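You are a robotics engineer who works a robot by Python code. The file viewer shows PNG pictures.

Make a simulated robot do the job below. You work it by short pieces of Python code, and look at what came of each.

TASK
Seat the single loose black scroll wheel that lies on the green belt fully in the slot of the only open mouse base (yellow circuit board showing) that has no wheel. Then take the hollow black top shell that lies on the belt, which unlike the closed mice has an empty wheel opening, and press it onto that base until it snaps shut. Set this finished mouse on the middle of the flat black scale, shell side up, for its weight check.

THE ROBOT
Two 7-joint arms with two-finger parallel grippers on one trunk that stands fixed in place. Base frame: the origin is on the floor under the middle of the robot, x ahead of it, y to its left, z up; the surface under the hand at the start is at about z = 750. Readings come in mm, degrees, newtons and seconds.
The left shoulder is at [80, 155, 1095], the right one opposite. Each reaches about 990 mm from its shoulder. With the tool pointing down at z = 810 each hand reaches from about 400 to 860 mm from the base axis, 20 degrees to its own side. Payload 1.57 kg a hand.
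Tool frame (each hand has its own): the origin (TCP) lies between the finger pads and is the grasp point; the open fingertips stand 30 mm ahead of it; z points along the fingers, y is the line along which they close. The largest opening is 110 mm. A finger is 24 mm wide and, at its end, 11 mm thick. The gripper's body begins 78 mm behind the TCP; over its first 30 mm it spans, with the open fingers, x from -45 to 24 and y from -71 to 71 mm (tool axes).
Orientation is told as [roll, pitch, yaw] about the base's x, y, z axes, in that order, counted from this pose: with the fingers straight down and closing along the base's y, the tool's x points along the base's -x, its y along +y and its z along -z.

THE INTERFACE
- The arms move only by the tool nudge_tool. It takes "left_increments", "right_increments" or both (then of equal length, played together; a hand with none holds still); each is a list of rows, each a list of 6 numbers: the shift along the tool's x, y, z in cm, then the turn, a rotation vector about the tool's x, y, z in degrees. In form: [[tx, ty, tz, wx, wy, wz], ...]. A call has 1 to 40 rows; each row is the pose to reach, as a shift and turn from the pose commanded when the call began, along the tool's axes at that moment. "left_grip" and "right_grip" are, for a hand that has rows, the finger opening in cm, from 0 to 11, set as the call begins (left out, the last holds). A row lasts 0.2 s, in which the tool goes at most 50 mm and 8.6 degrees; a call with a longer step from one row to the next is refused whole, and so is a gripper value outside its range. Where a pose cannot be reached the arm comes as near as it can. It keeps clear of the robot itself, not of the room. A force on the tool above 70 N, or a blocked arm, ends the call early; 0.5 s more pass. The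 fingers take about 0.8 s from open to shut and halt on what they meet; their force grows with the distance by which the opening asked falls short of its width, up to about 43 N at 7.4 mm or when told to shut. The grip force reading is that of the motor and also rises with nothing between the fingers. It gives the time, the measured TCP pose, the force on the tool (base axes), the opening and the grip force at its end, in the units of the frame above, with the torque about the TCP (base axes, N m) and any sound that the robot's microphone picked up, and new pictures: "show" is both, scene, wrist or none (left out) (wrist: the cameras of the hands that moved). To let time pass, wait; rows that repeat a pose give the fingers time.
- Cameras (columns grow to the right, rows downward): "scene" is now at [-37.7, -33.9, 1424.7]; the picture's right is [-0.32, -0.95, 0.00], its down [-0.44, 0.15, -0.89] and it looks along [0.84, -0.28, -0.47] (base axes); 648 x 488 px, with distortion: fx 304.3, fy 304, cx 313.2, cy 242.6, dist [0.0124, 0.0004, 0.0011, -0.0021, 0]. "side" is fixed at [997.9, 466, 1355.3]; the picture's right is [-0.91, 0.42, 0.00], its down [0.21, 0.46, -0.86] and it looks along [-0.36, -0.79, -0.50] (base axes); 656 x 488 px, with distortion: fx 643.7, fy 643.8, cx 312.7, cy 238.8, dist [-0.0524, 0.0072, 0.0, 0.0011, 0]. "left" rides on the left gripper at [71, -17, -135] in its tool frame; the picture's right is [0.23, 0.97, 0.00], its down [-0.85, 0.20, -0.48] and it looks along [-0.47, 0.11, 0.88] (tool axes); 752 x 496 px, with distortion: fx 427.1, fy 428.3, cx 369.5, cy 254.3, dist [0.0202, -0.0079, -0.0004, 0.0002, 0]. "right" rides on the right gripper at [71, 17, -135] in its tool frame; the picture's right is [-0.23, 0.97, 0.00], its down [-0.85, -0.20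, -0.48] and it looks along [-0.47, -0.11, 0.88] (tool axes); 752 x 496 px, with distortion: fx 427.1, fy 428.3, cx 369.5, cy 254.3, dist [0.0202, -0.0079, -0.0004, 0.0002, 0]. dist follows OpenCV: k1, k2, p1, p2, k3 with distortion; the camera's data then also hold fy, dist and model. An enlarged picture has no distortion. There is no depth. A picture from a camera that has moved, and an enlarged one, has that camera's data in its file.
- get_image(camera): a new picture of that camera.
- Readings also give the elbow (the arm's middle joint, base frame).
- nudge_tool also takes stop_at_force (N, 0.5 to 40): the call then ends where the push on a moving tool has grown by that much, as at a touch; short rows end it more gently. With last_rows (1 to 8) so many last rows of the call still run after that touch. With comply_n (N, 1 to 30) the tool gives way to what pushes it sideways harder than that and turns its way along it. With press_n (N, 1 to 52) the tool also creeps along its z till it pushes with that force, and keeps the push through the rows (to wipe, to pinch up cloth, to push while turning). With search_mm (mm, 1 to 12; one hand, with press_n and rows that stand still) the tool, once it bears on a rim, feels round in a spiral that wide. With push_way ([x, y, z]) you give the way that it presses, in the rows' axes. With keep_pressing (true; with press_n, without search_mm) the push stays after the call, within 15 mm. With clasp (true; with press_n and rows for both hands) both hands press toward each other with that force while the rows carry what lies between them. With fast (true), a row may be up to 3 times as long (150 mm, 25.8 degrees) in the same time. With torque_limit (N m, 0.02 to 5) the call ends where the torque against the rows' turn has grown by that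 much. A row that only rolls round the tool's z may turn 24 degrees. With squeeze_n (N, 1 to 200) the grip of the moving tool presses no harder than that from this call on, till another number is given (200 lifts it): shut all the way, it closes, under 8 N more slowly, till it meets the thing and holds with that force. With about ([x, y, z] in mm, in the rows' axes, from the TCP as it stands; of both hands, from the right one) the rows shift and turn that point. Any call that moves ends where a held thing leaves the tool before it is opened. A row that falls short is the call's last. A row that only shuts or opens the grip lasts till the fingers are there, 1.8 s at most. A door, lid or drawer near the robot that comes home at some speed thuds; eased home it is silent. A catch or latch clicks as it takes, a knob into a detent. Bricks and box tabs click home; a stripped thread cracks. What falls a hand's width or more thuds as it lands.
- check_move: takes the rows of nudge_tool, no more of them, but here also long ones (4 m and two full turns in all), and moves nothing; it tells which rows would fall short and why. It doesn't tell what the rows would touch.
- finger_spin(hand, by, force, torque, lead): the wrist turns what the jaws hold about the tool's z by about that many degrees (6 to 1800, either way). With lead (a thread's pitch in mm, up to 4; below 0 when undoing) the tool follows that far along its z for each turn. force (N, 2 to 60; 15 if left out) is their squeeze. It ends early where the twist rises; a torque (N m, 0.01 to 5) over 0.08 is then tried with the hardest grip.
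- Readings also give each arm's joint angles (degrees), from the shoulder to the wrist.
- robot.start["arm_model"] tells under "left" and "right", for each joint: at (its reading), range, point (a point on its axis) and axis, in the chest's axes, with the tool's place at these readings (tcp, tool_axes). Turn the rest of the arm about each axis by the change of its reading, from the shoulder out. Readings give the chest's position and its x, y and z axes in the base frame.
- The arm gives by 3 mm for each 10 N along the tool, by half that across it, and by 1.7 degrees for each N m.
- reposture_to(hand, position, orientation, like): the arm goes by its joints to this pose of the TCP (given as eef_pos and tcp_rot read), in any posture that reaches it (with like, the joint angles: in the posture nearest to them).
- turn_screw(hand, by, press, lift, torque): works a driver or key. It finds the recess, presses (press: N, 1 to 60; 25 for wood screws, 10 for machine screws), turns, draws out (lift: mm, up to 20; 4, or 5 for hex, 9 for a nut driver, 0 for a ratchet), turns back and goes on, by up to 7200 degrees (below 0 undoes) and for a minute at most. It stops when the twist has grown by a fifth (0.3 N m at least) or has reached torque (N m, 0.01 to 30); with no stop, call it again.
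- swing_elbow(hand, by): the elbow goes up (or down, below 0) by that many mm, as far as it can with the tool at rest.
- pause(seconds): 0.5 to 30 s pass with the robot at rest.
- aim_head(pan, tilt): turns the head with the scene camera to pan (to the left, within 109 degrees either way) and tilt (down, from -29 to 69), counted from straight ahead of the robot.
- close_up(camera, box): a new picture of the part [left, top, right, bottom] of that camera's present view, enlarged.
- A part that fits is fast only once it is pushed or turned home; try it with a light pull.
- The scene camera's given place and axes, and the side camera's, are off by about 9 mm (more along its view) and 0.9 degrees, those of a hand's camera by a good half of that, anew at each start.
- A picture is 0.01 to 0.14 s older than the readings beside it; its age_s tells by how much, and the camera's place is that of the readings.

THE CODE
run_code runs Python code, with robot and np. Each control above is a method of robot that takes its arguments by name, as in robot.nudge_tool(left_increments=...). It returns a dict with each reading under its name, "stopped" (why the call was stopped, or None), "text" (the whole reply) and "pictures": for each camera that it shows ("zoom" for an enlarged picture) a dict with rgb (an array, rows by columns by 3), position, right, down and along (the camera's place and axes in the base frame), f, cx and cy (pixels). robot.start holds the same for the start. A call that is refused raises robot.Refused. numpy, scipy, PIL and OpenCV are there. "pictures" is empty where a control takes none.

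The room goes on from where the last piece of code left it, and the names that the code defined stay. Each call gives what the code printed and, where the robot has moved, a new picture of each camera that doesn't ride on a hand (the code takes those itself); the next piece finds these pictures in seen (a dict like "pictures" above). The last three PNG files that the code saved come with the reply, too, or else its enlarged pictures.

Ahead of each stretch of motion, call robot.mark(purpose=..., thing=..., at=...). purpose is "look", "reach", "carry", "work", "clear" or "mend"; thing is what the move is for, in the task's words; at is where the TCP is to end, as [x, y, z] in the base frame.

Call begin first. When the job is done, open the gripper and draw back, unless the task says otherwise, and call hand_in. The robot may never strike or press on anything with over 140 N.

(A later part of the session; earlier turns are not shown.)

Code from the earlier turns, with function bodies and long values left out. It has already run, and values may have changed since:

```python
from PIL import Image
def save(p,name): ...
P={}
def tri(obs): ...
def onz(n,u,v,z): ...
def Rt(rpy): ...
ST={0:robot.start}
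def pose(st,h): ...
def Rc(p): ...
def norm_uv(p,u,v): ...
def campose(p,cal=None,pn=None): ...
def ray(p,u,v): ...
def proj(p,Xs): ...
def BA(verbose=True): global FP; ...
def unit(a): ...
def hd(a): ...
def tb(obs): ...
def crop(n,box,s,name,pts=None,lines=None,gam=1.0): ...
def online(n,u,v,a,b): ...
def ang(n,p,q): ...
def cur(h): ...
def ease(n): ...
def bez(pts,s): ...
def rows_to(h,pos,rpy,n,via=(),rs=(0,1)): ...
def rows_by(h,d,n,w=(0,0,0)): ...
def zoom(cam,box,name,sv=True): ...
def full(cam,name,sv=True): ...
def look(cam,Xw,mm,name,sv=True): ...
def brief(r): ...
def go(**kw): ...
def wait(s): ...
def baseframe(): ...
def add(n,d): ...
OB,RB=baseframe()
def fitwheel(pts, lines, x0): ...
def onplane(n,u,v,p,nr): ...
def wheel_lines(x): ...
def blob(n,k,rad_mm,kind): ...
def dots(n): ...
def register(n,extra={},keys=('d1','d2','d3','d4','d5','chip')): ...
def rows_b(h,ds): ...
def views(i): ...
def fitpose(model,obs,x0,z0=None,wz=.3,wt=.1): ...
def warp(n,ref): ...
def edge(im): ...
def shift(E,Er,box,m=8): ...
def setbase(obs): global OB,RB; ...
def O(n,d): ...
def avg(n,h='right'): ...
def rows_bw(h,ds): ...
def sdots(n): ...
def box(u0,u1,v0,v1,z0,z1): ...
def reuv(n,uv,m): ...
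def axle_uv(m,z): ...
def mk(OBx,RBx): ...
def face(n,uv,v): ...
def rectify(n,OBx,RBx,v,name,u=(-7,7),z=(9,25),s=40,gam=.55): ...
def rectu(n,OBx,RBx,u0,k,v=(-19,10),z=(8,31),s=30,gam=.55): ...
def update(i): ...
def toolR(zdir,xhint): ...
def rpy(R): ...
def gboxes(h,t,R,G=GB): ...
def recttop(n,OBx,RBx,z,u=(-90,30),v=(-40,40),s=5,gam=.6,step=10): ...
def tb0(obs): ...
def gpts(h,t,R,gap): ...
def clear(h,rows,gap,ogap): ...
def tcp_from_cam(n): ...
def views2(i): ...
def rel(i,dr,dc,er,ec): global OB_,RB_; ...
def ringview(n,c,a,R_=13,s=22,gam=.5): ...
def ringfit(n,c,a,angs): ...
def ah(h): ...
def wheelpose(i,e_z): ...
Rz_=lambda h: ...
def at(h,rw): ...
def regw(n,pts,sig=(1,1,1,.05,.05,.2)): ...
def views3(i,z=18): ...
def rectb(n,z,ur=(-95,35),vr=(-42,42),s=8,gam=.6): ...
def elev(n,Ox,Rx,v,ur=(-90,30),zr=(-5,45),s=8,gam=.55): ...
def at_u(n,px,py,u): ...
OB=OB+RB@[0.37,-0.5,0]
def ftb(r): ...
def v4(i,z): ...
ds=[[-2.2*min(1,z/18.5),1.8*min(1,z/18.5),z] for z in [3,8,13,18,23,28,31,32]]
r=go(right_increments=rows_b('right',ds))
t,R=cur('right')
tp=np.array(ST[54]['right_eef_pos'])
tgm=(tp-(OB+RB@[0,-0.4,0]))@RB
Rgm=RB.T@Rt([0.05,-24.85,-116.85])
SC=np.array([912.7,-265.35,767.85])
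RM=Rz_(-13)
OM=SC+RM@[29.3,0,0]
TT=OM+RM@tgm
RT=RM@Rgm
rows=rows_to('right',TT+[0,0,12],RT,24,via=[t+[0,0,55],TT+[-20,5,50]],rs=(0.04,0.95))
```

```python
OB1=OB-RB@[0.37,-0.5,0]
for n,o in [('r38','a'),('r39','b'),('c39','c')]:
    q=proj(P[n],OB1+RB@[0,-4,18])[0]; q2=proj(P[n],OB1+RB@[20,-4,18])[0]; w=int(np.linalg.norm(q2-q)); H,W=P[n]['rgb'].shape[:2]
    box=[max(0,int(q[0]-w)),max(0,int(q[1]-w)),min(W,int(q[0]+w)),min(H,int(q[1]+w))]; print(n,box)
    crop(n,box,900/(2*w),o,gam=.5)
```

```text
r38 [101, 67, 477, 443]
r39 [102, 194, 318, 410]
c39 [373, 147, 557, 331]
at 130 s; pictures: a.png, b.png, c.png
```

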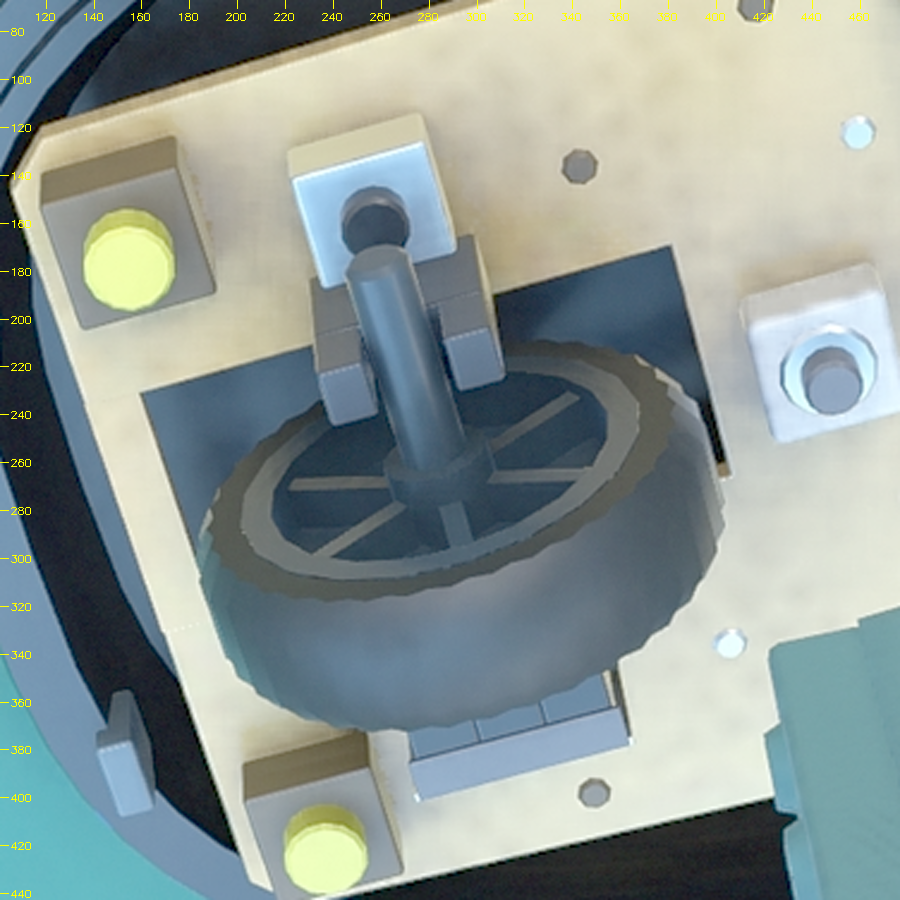

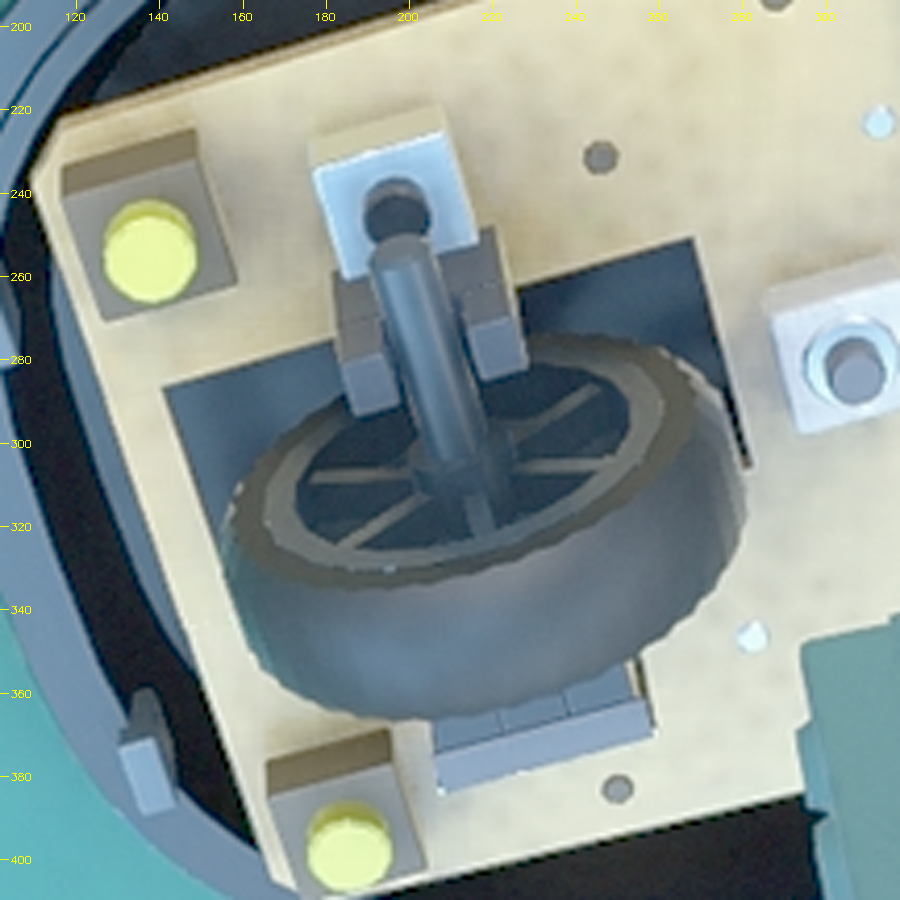

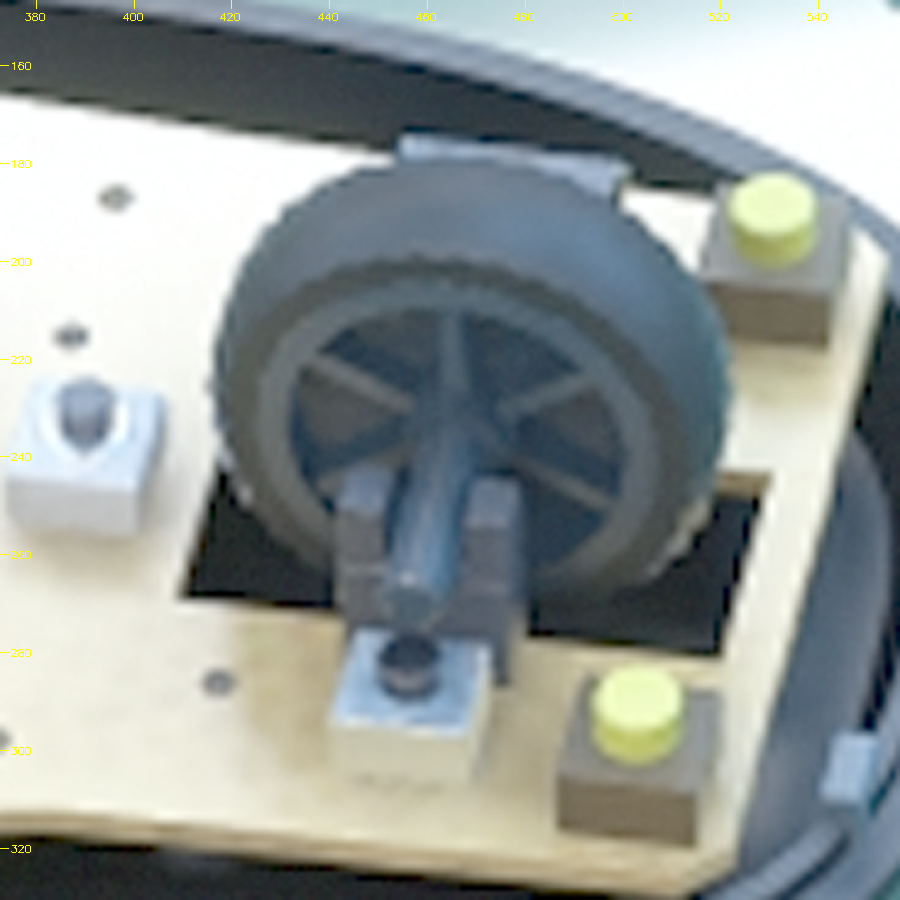

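```python
robot.mark(purpose="carry",thing="finished mouse to the middle of the scale",at=[float(v) for v in TT])
r=go(right_increments=rows)
print(r['text'].split('head pan')[1], r['stopped'])
look('side',SC+[0,0,15],330,'s57',False); look('scene',SC+[0,0,15],330,'c57',False); full('right','r57')
crop('s57',[0,0,656,488],1.6,'s',gam=.7); crop('c57',[0,0,648,488],1.6,'c',gam=.7)
```

```text
time: 136.1
left_eef_pos: [609.6, 230.0, 927.5]
left_tcp_rot: [-0.4, 5.2, 35.0]
left_ft_force: [-0.2, 1.0, 0.2]
left_torque: [-0.02, -0.01, -0.01]
left_finger_gap: 85.9
left_grasp_force: 0.0
left_joint angles: [1.7, 36.5, -8.9, 95.7, -1.4, 51.1, 27.3]
right_eef_pos: [905.3, -263.4, 824.6]
right_tcp_rot: [0.1, -24.8, -13.2]
right_ft_force: [0.2, 0.2, -0.6]
right_torque: [-0.01, 0.0, 0.01]
right_finger_gap: 62.0
right_grasp_force: 43.1
right_joint angles: [1.4, 76.4, -20.4, 36.6, 10.2, 42.3, 3.3]
right joints allow a turn about the tool's z of: [180.0, -190.0]
, tilt: [-18.6, 27.5] None
at 136 s; pictures: scene, side, r57.png, s.png, c.png
```

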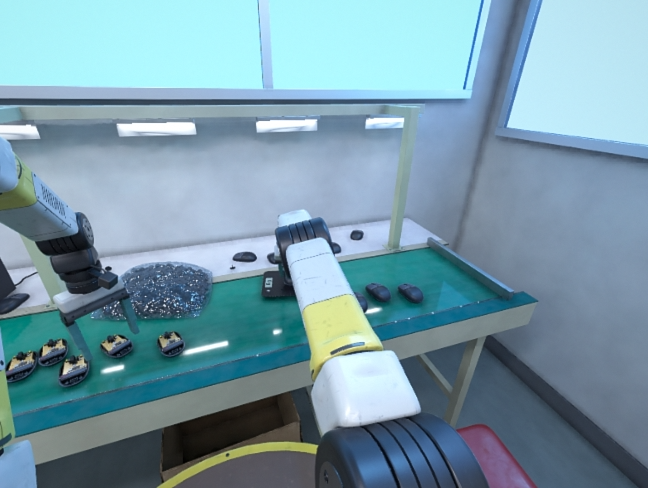

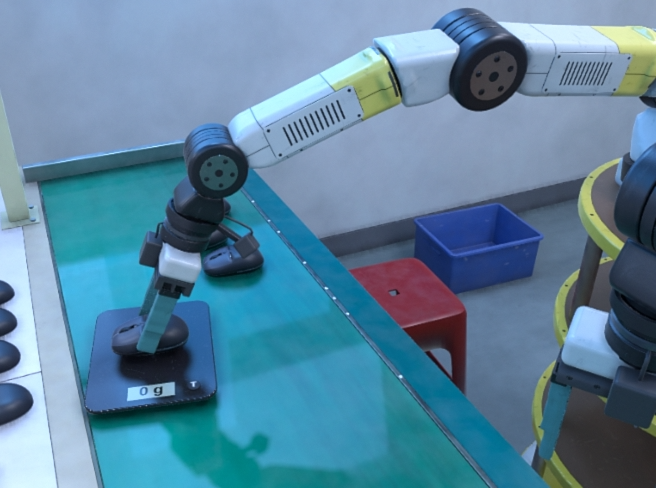

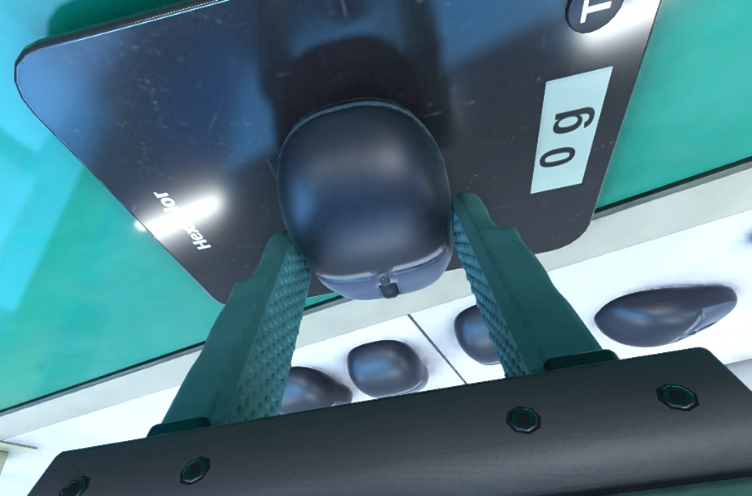

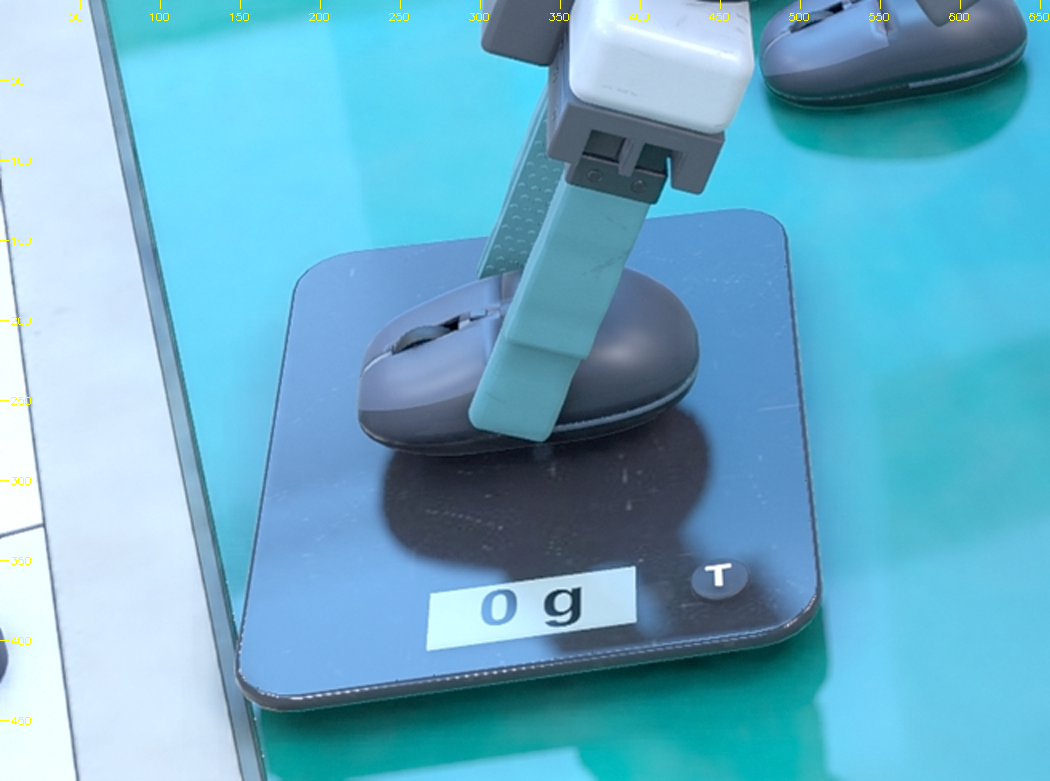

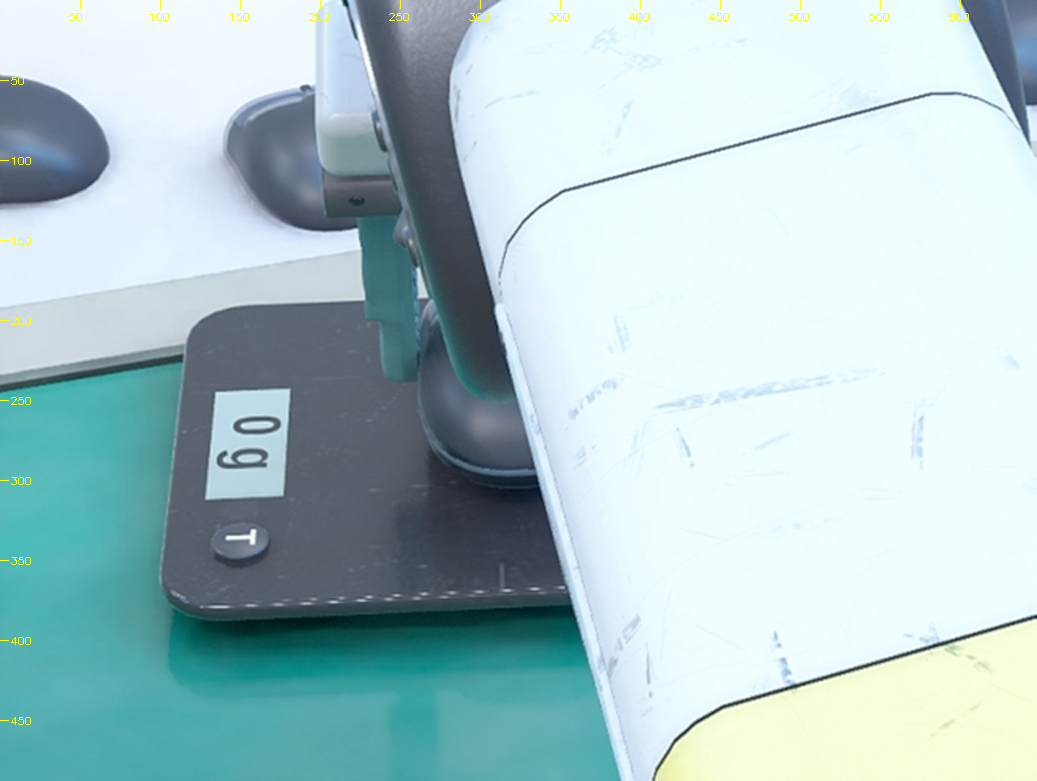

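```python
e={k:(onz('s57',*uv,SC[2])-SC) for k,uv in dict(far1=(220,158),far2=(455,131),near1=(185,435),near2=(480,399),l1=(182,190),l2=(150,410),r1=(493,160),r2=(511,365)).items()}
def ln(a,b): d=(b-a)[:2]; n=np.array([-d[1],d[0]])/np.linalg.norm(d); return n,n@a[:2]
(n1,c1),(n2,c2),(n3,c3),(n4,c4)=ln(e['far1'],e['far2']),ln(e['near1'],e['near2']),ln(e['l1'],e['l2']),ln(e['r1'],e['r2'])
off=np.linalg.solve([n1+n2,n3+n4],[c1+c2,c3+c4]); print('scale centre offset',off,c1-c2,c3-c4)
assert np.linalg.norm(off)<4
t,R=cur('right')
rows=[[float(v) for v in np.r_[R.T@np.array([0,0,-z])/10,0,0,0]] for z in [2,5,7.5,9,10,11,12,13,14,15,16]]
r=go(right_increments=rows,stop_at_force=2.5)
print(r['text'].split('head pan')[1], r['stopped'])
look('side',SC+[0,0,15],330,'s58',False); crop('s58',[0,0,656,488],1.6,'s',gam=.7)
```

```text
scale centre offset [0.07 1.19] 218.41584879431716 -168.13893917223513
time: 138.8
left_eef_pos: [609.6, 230.0, 927.4]
left_tcp_rot: [-0.3, 5.3, 35.0]
left_ft_force: [0.5, -0.3, -0.5]
left_torque: [-0.04, 0.0, 0.0]
left_finger_gap: 85.9
left_grasp_force: 0.0
left_joint angles: [1.7, 36.5, -8.9, 95.6, -1.4, 51.1, 27.3]
right_eef_pos: [903.6, -264.7, 811.6]
right_tcp_rot: [0.1, -24.8, -13.2]
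right_ft_force: [-0.2, 0.3, 0.9]
right_torque: [0.0, 0.02, 0.0]
right_finger_gap: 61.9
right_grasp_force: 42.4
right_joint angles: [1.7, 77.7, -20.3, 35.7, 10.2, 41.8, 3.4]
right joints allow a turn about the tool's z of: [180.0, -190.0]
stopped in row 11 (right hand): the force on the tool changed by as much as was asked; the commanded pose now lies on the row's line, as far along as the tool got
, tilt: [-18.6, 27.5]
stopped in row 11 (right hand): the force on the tool changed by as much as was asked; the commanded pose now lies on the row's line, as far along as the tool got stopped in row 11 (right hand): the force on the tool changed by as much as was asked; the commanded pose now lies on the row's line, as far along as the tool got
at 139 s; pictures: scene, side, s.png
```

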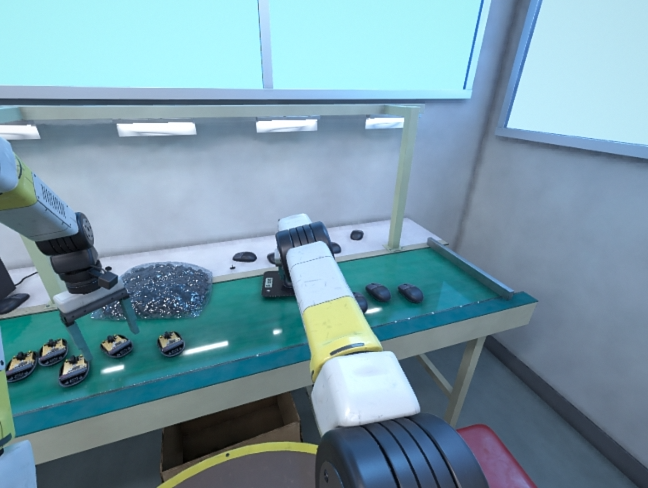

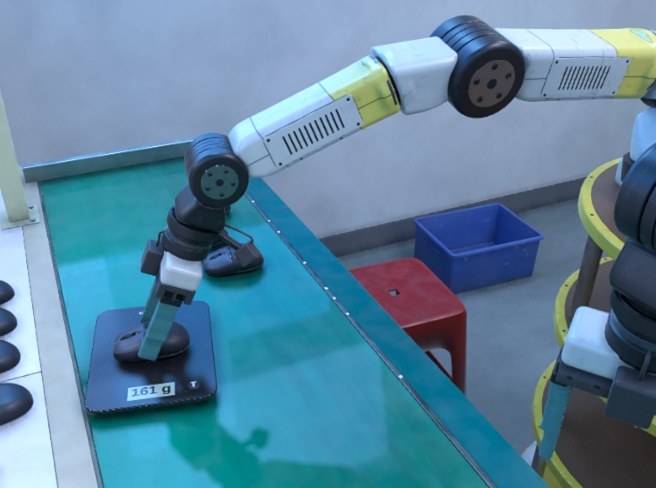

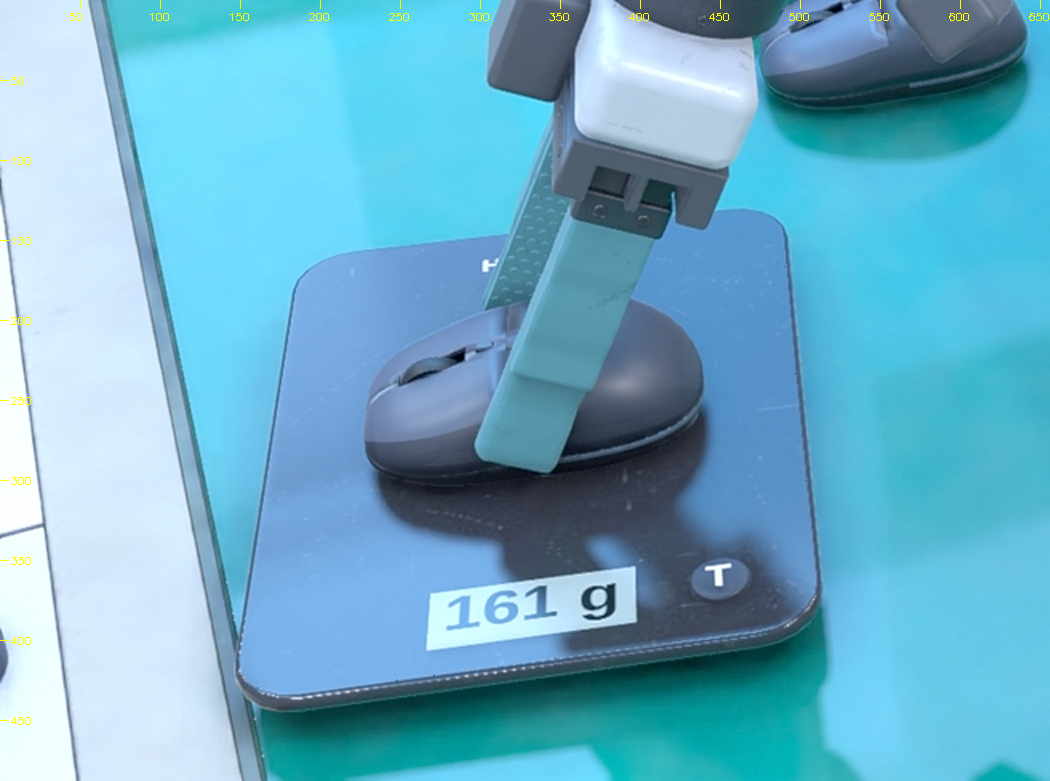

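```python
t,R=cur('right'); tgt=np.array([800.,-240.,940.])
robot.mark(purpose="clear",thing="finished mouse on the scale",at=[float(v) for v in tgt])
rows=[[0.]*6]*3+rows_to('right',tgt,R,9,via=[t+[-25,6,90]])
print(robot.check_move(right_increments=rows)['text'])
r=go(right_increments=rows,right_grip=9.0)
print(r['text'].split('head pan')[1], r['stopped'])
look('side',SC+[0,0,15],330,'s59',False); crop('s59',[0,0,656,488],1.6,'s',gam=.7)
look('side',SC+[0,0,15],150,'s59b',False); crop('s59b',[0,0,656,488],1.5,'c',gam=.65)
full('right','r59')
```

```text
every row is in reach
time: 142.9
left_eef_pos: [609.6, 230.0, 927.4]
left_tcp_rot: [-0.4, 5.3, 35.0]
left_ft_force: [0.7, 0.5, 0.3]
left_torque: [0.01, 0.0, -0.03]
left_finger_gap: 85.9
left_grasp_force: 0.0
left_joint angles: [1.7, 36.6, -8.9, 95.6, -1.4, 51.1, 27.3]
right_eef_pos: [800.8, -239.5, 939.4]
right_tcp_rot: [0.1, -24.9, -13.2]
right_ft_force: [0.6, -0.2, -0.4]
right_torque: [0.0, 0.0, -0.02]
right_finger_gap: 90.3
right_grasp_force: 0.0
right_joint angles: [-8.4, 48.2, -22.1, 78.2, 7.7, 29.9, 2.4]
right joints allow a turn about the tool's z of: [200.0, -220.0]
, tilt: [-18.6, 27.5] None
at 143 s; pictures: scene, side, s.png, c.png, r59.png
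```

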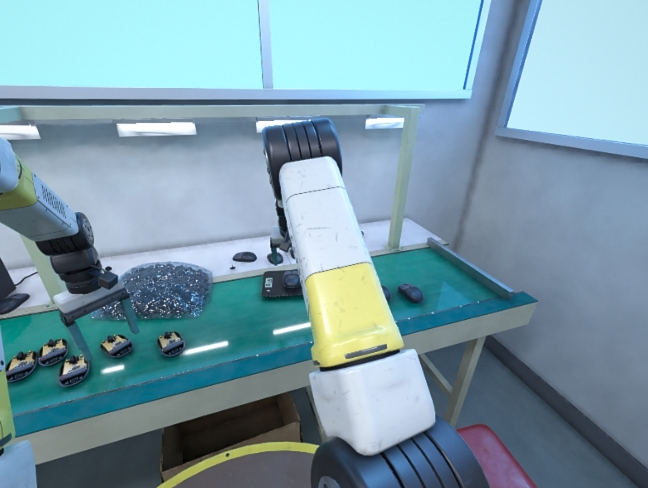

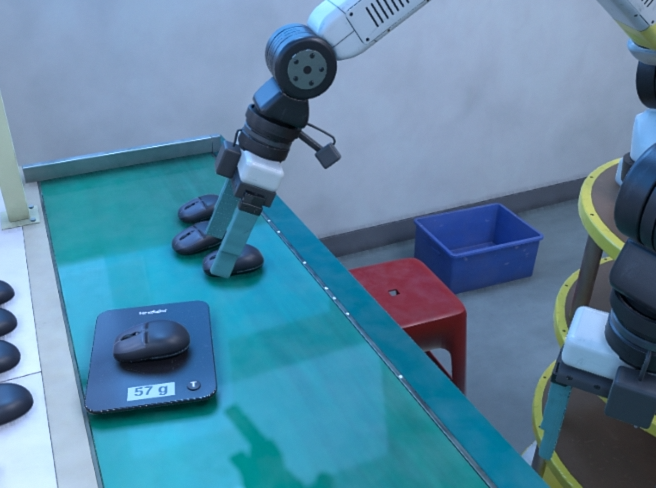

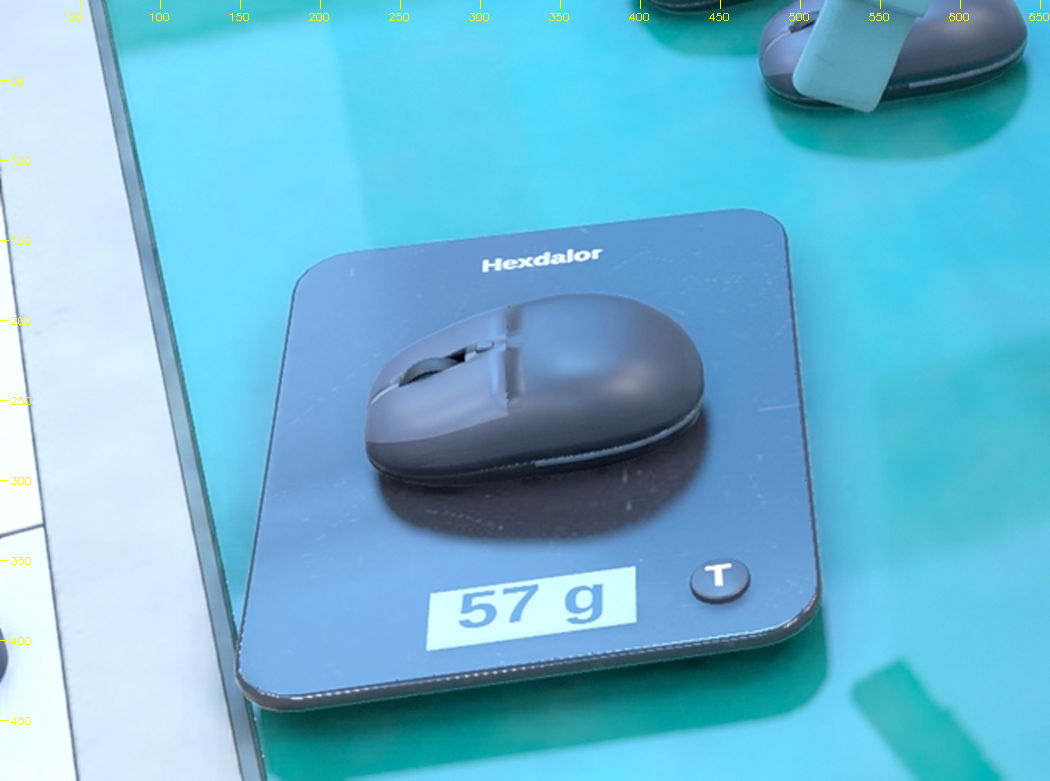

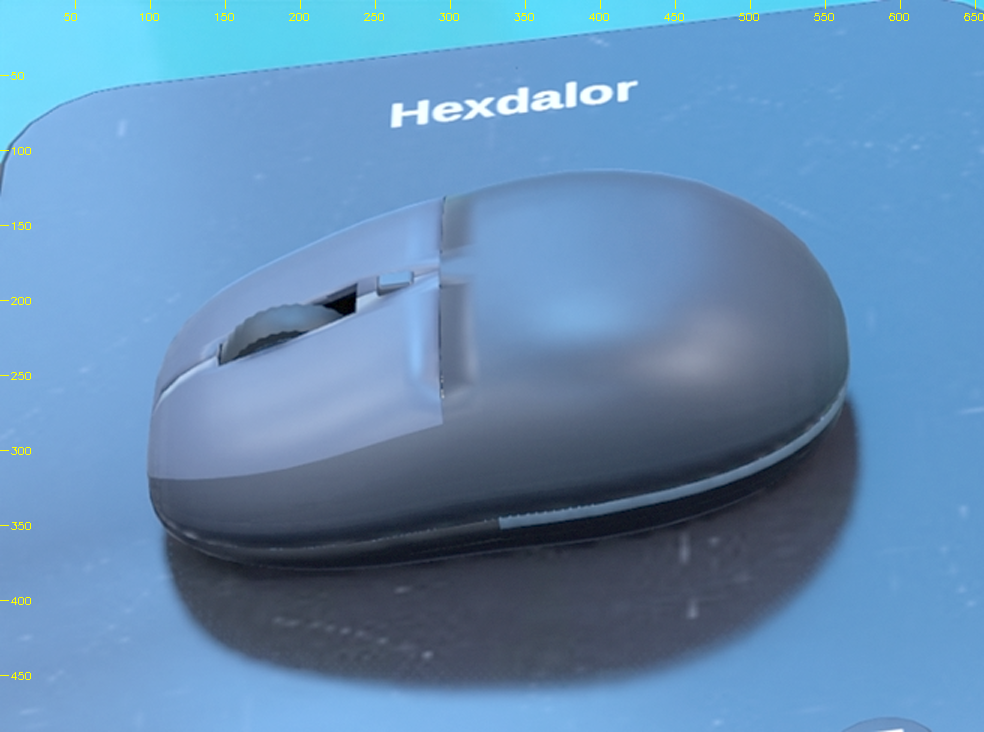

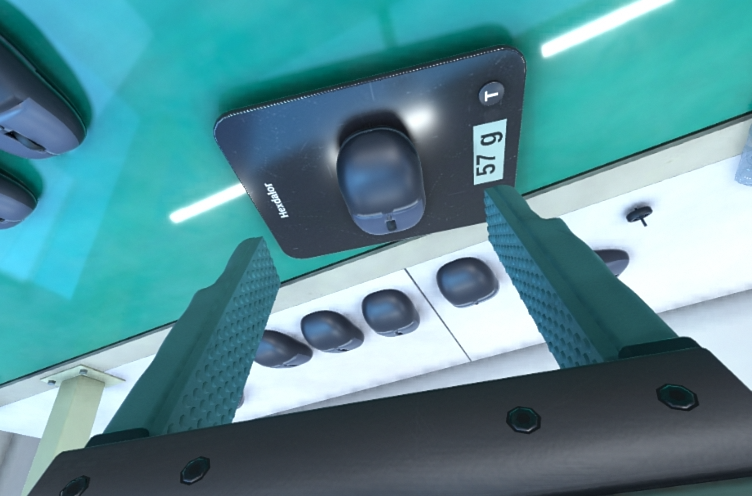

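```python
dp=onz('s59b',263,185,SC[2]+33.5); print('mouse centre - scale centre',(dp+RM@[-13.2,0,0]-SC)[:2]-off)
a=np.asarray(robot.start['pictures']['scene']['rgb']).astype(np.uint8); b=np.asarray(seen['scene']['rgb']).astype(np.uint8)
Image.fromarray(np.hstack([a,b])).save('a.png')
a=np.asarray(robot.start['pictures']['side']['rgb']).astype(np.uint8); b=np.asarray(seen['side']['rgb']).astype(np.uint8)
Image.fromarray(np.hstack([a,b])).save('b.png')
```

```text
mouse centre - scale centre [-1.14 -2.4 ]
at 143 s; pictures: a.png, b.png
```

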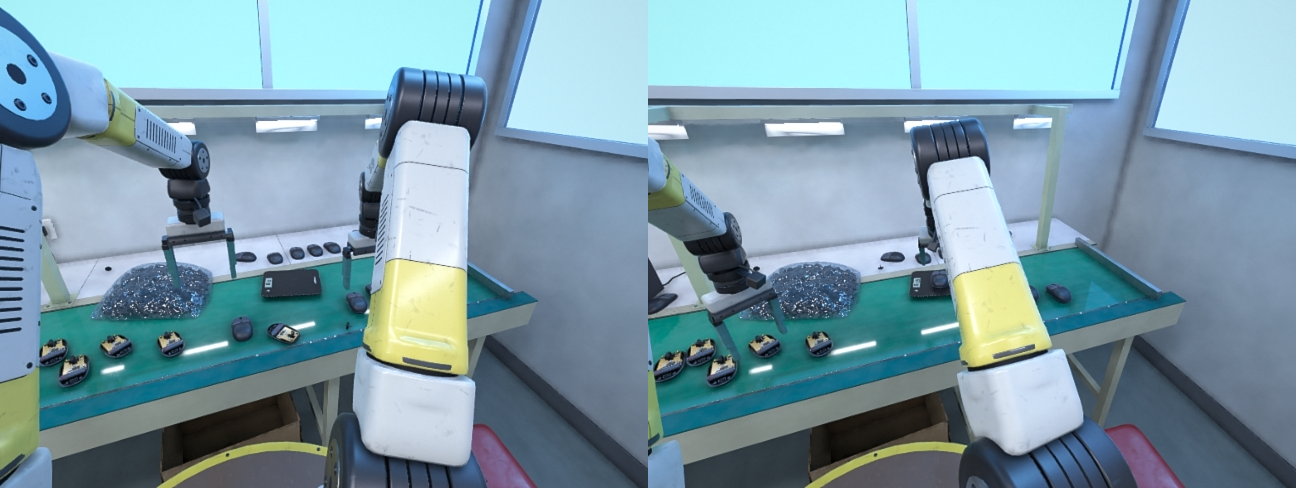

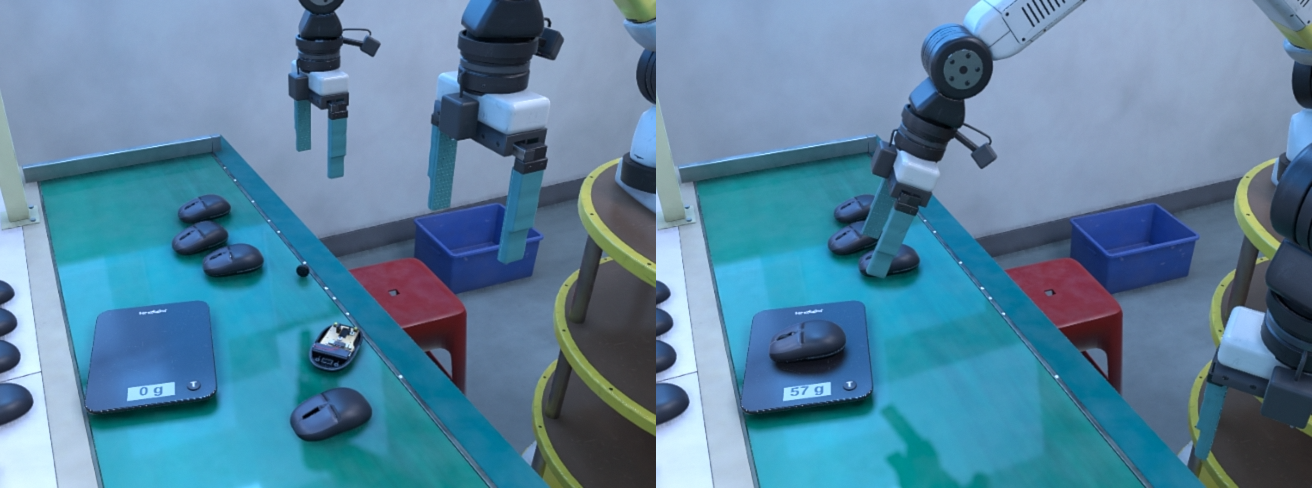

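Request:
hand_in()

```text
Handed in.
```

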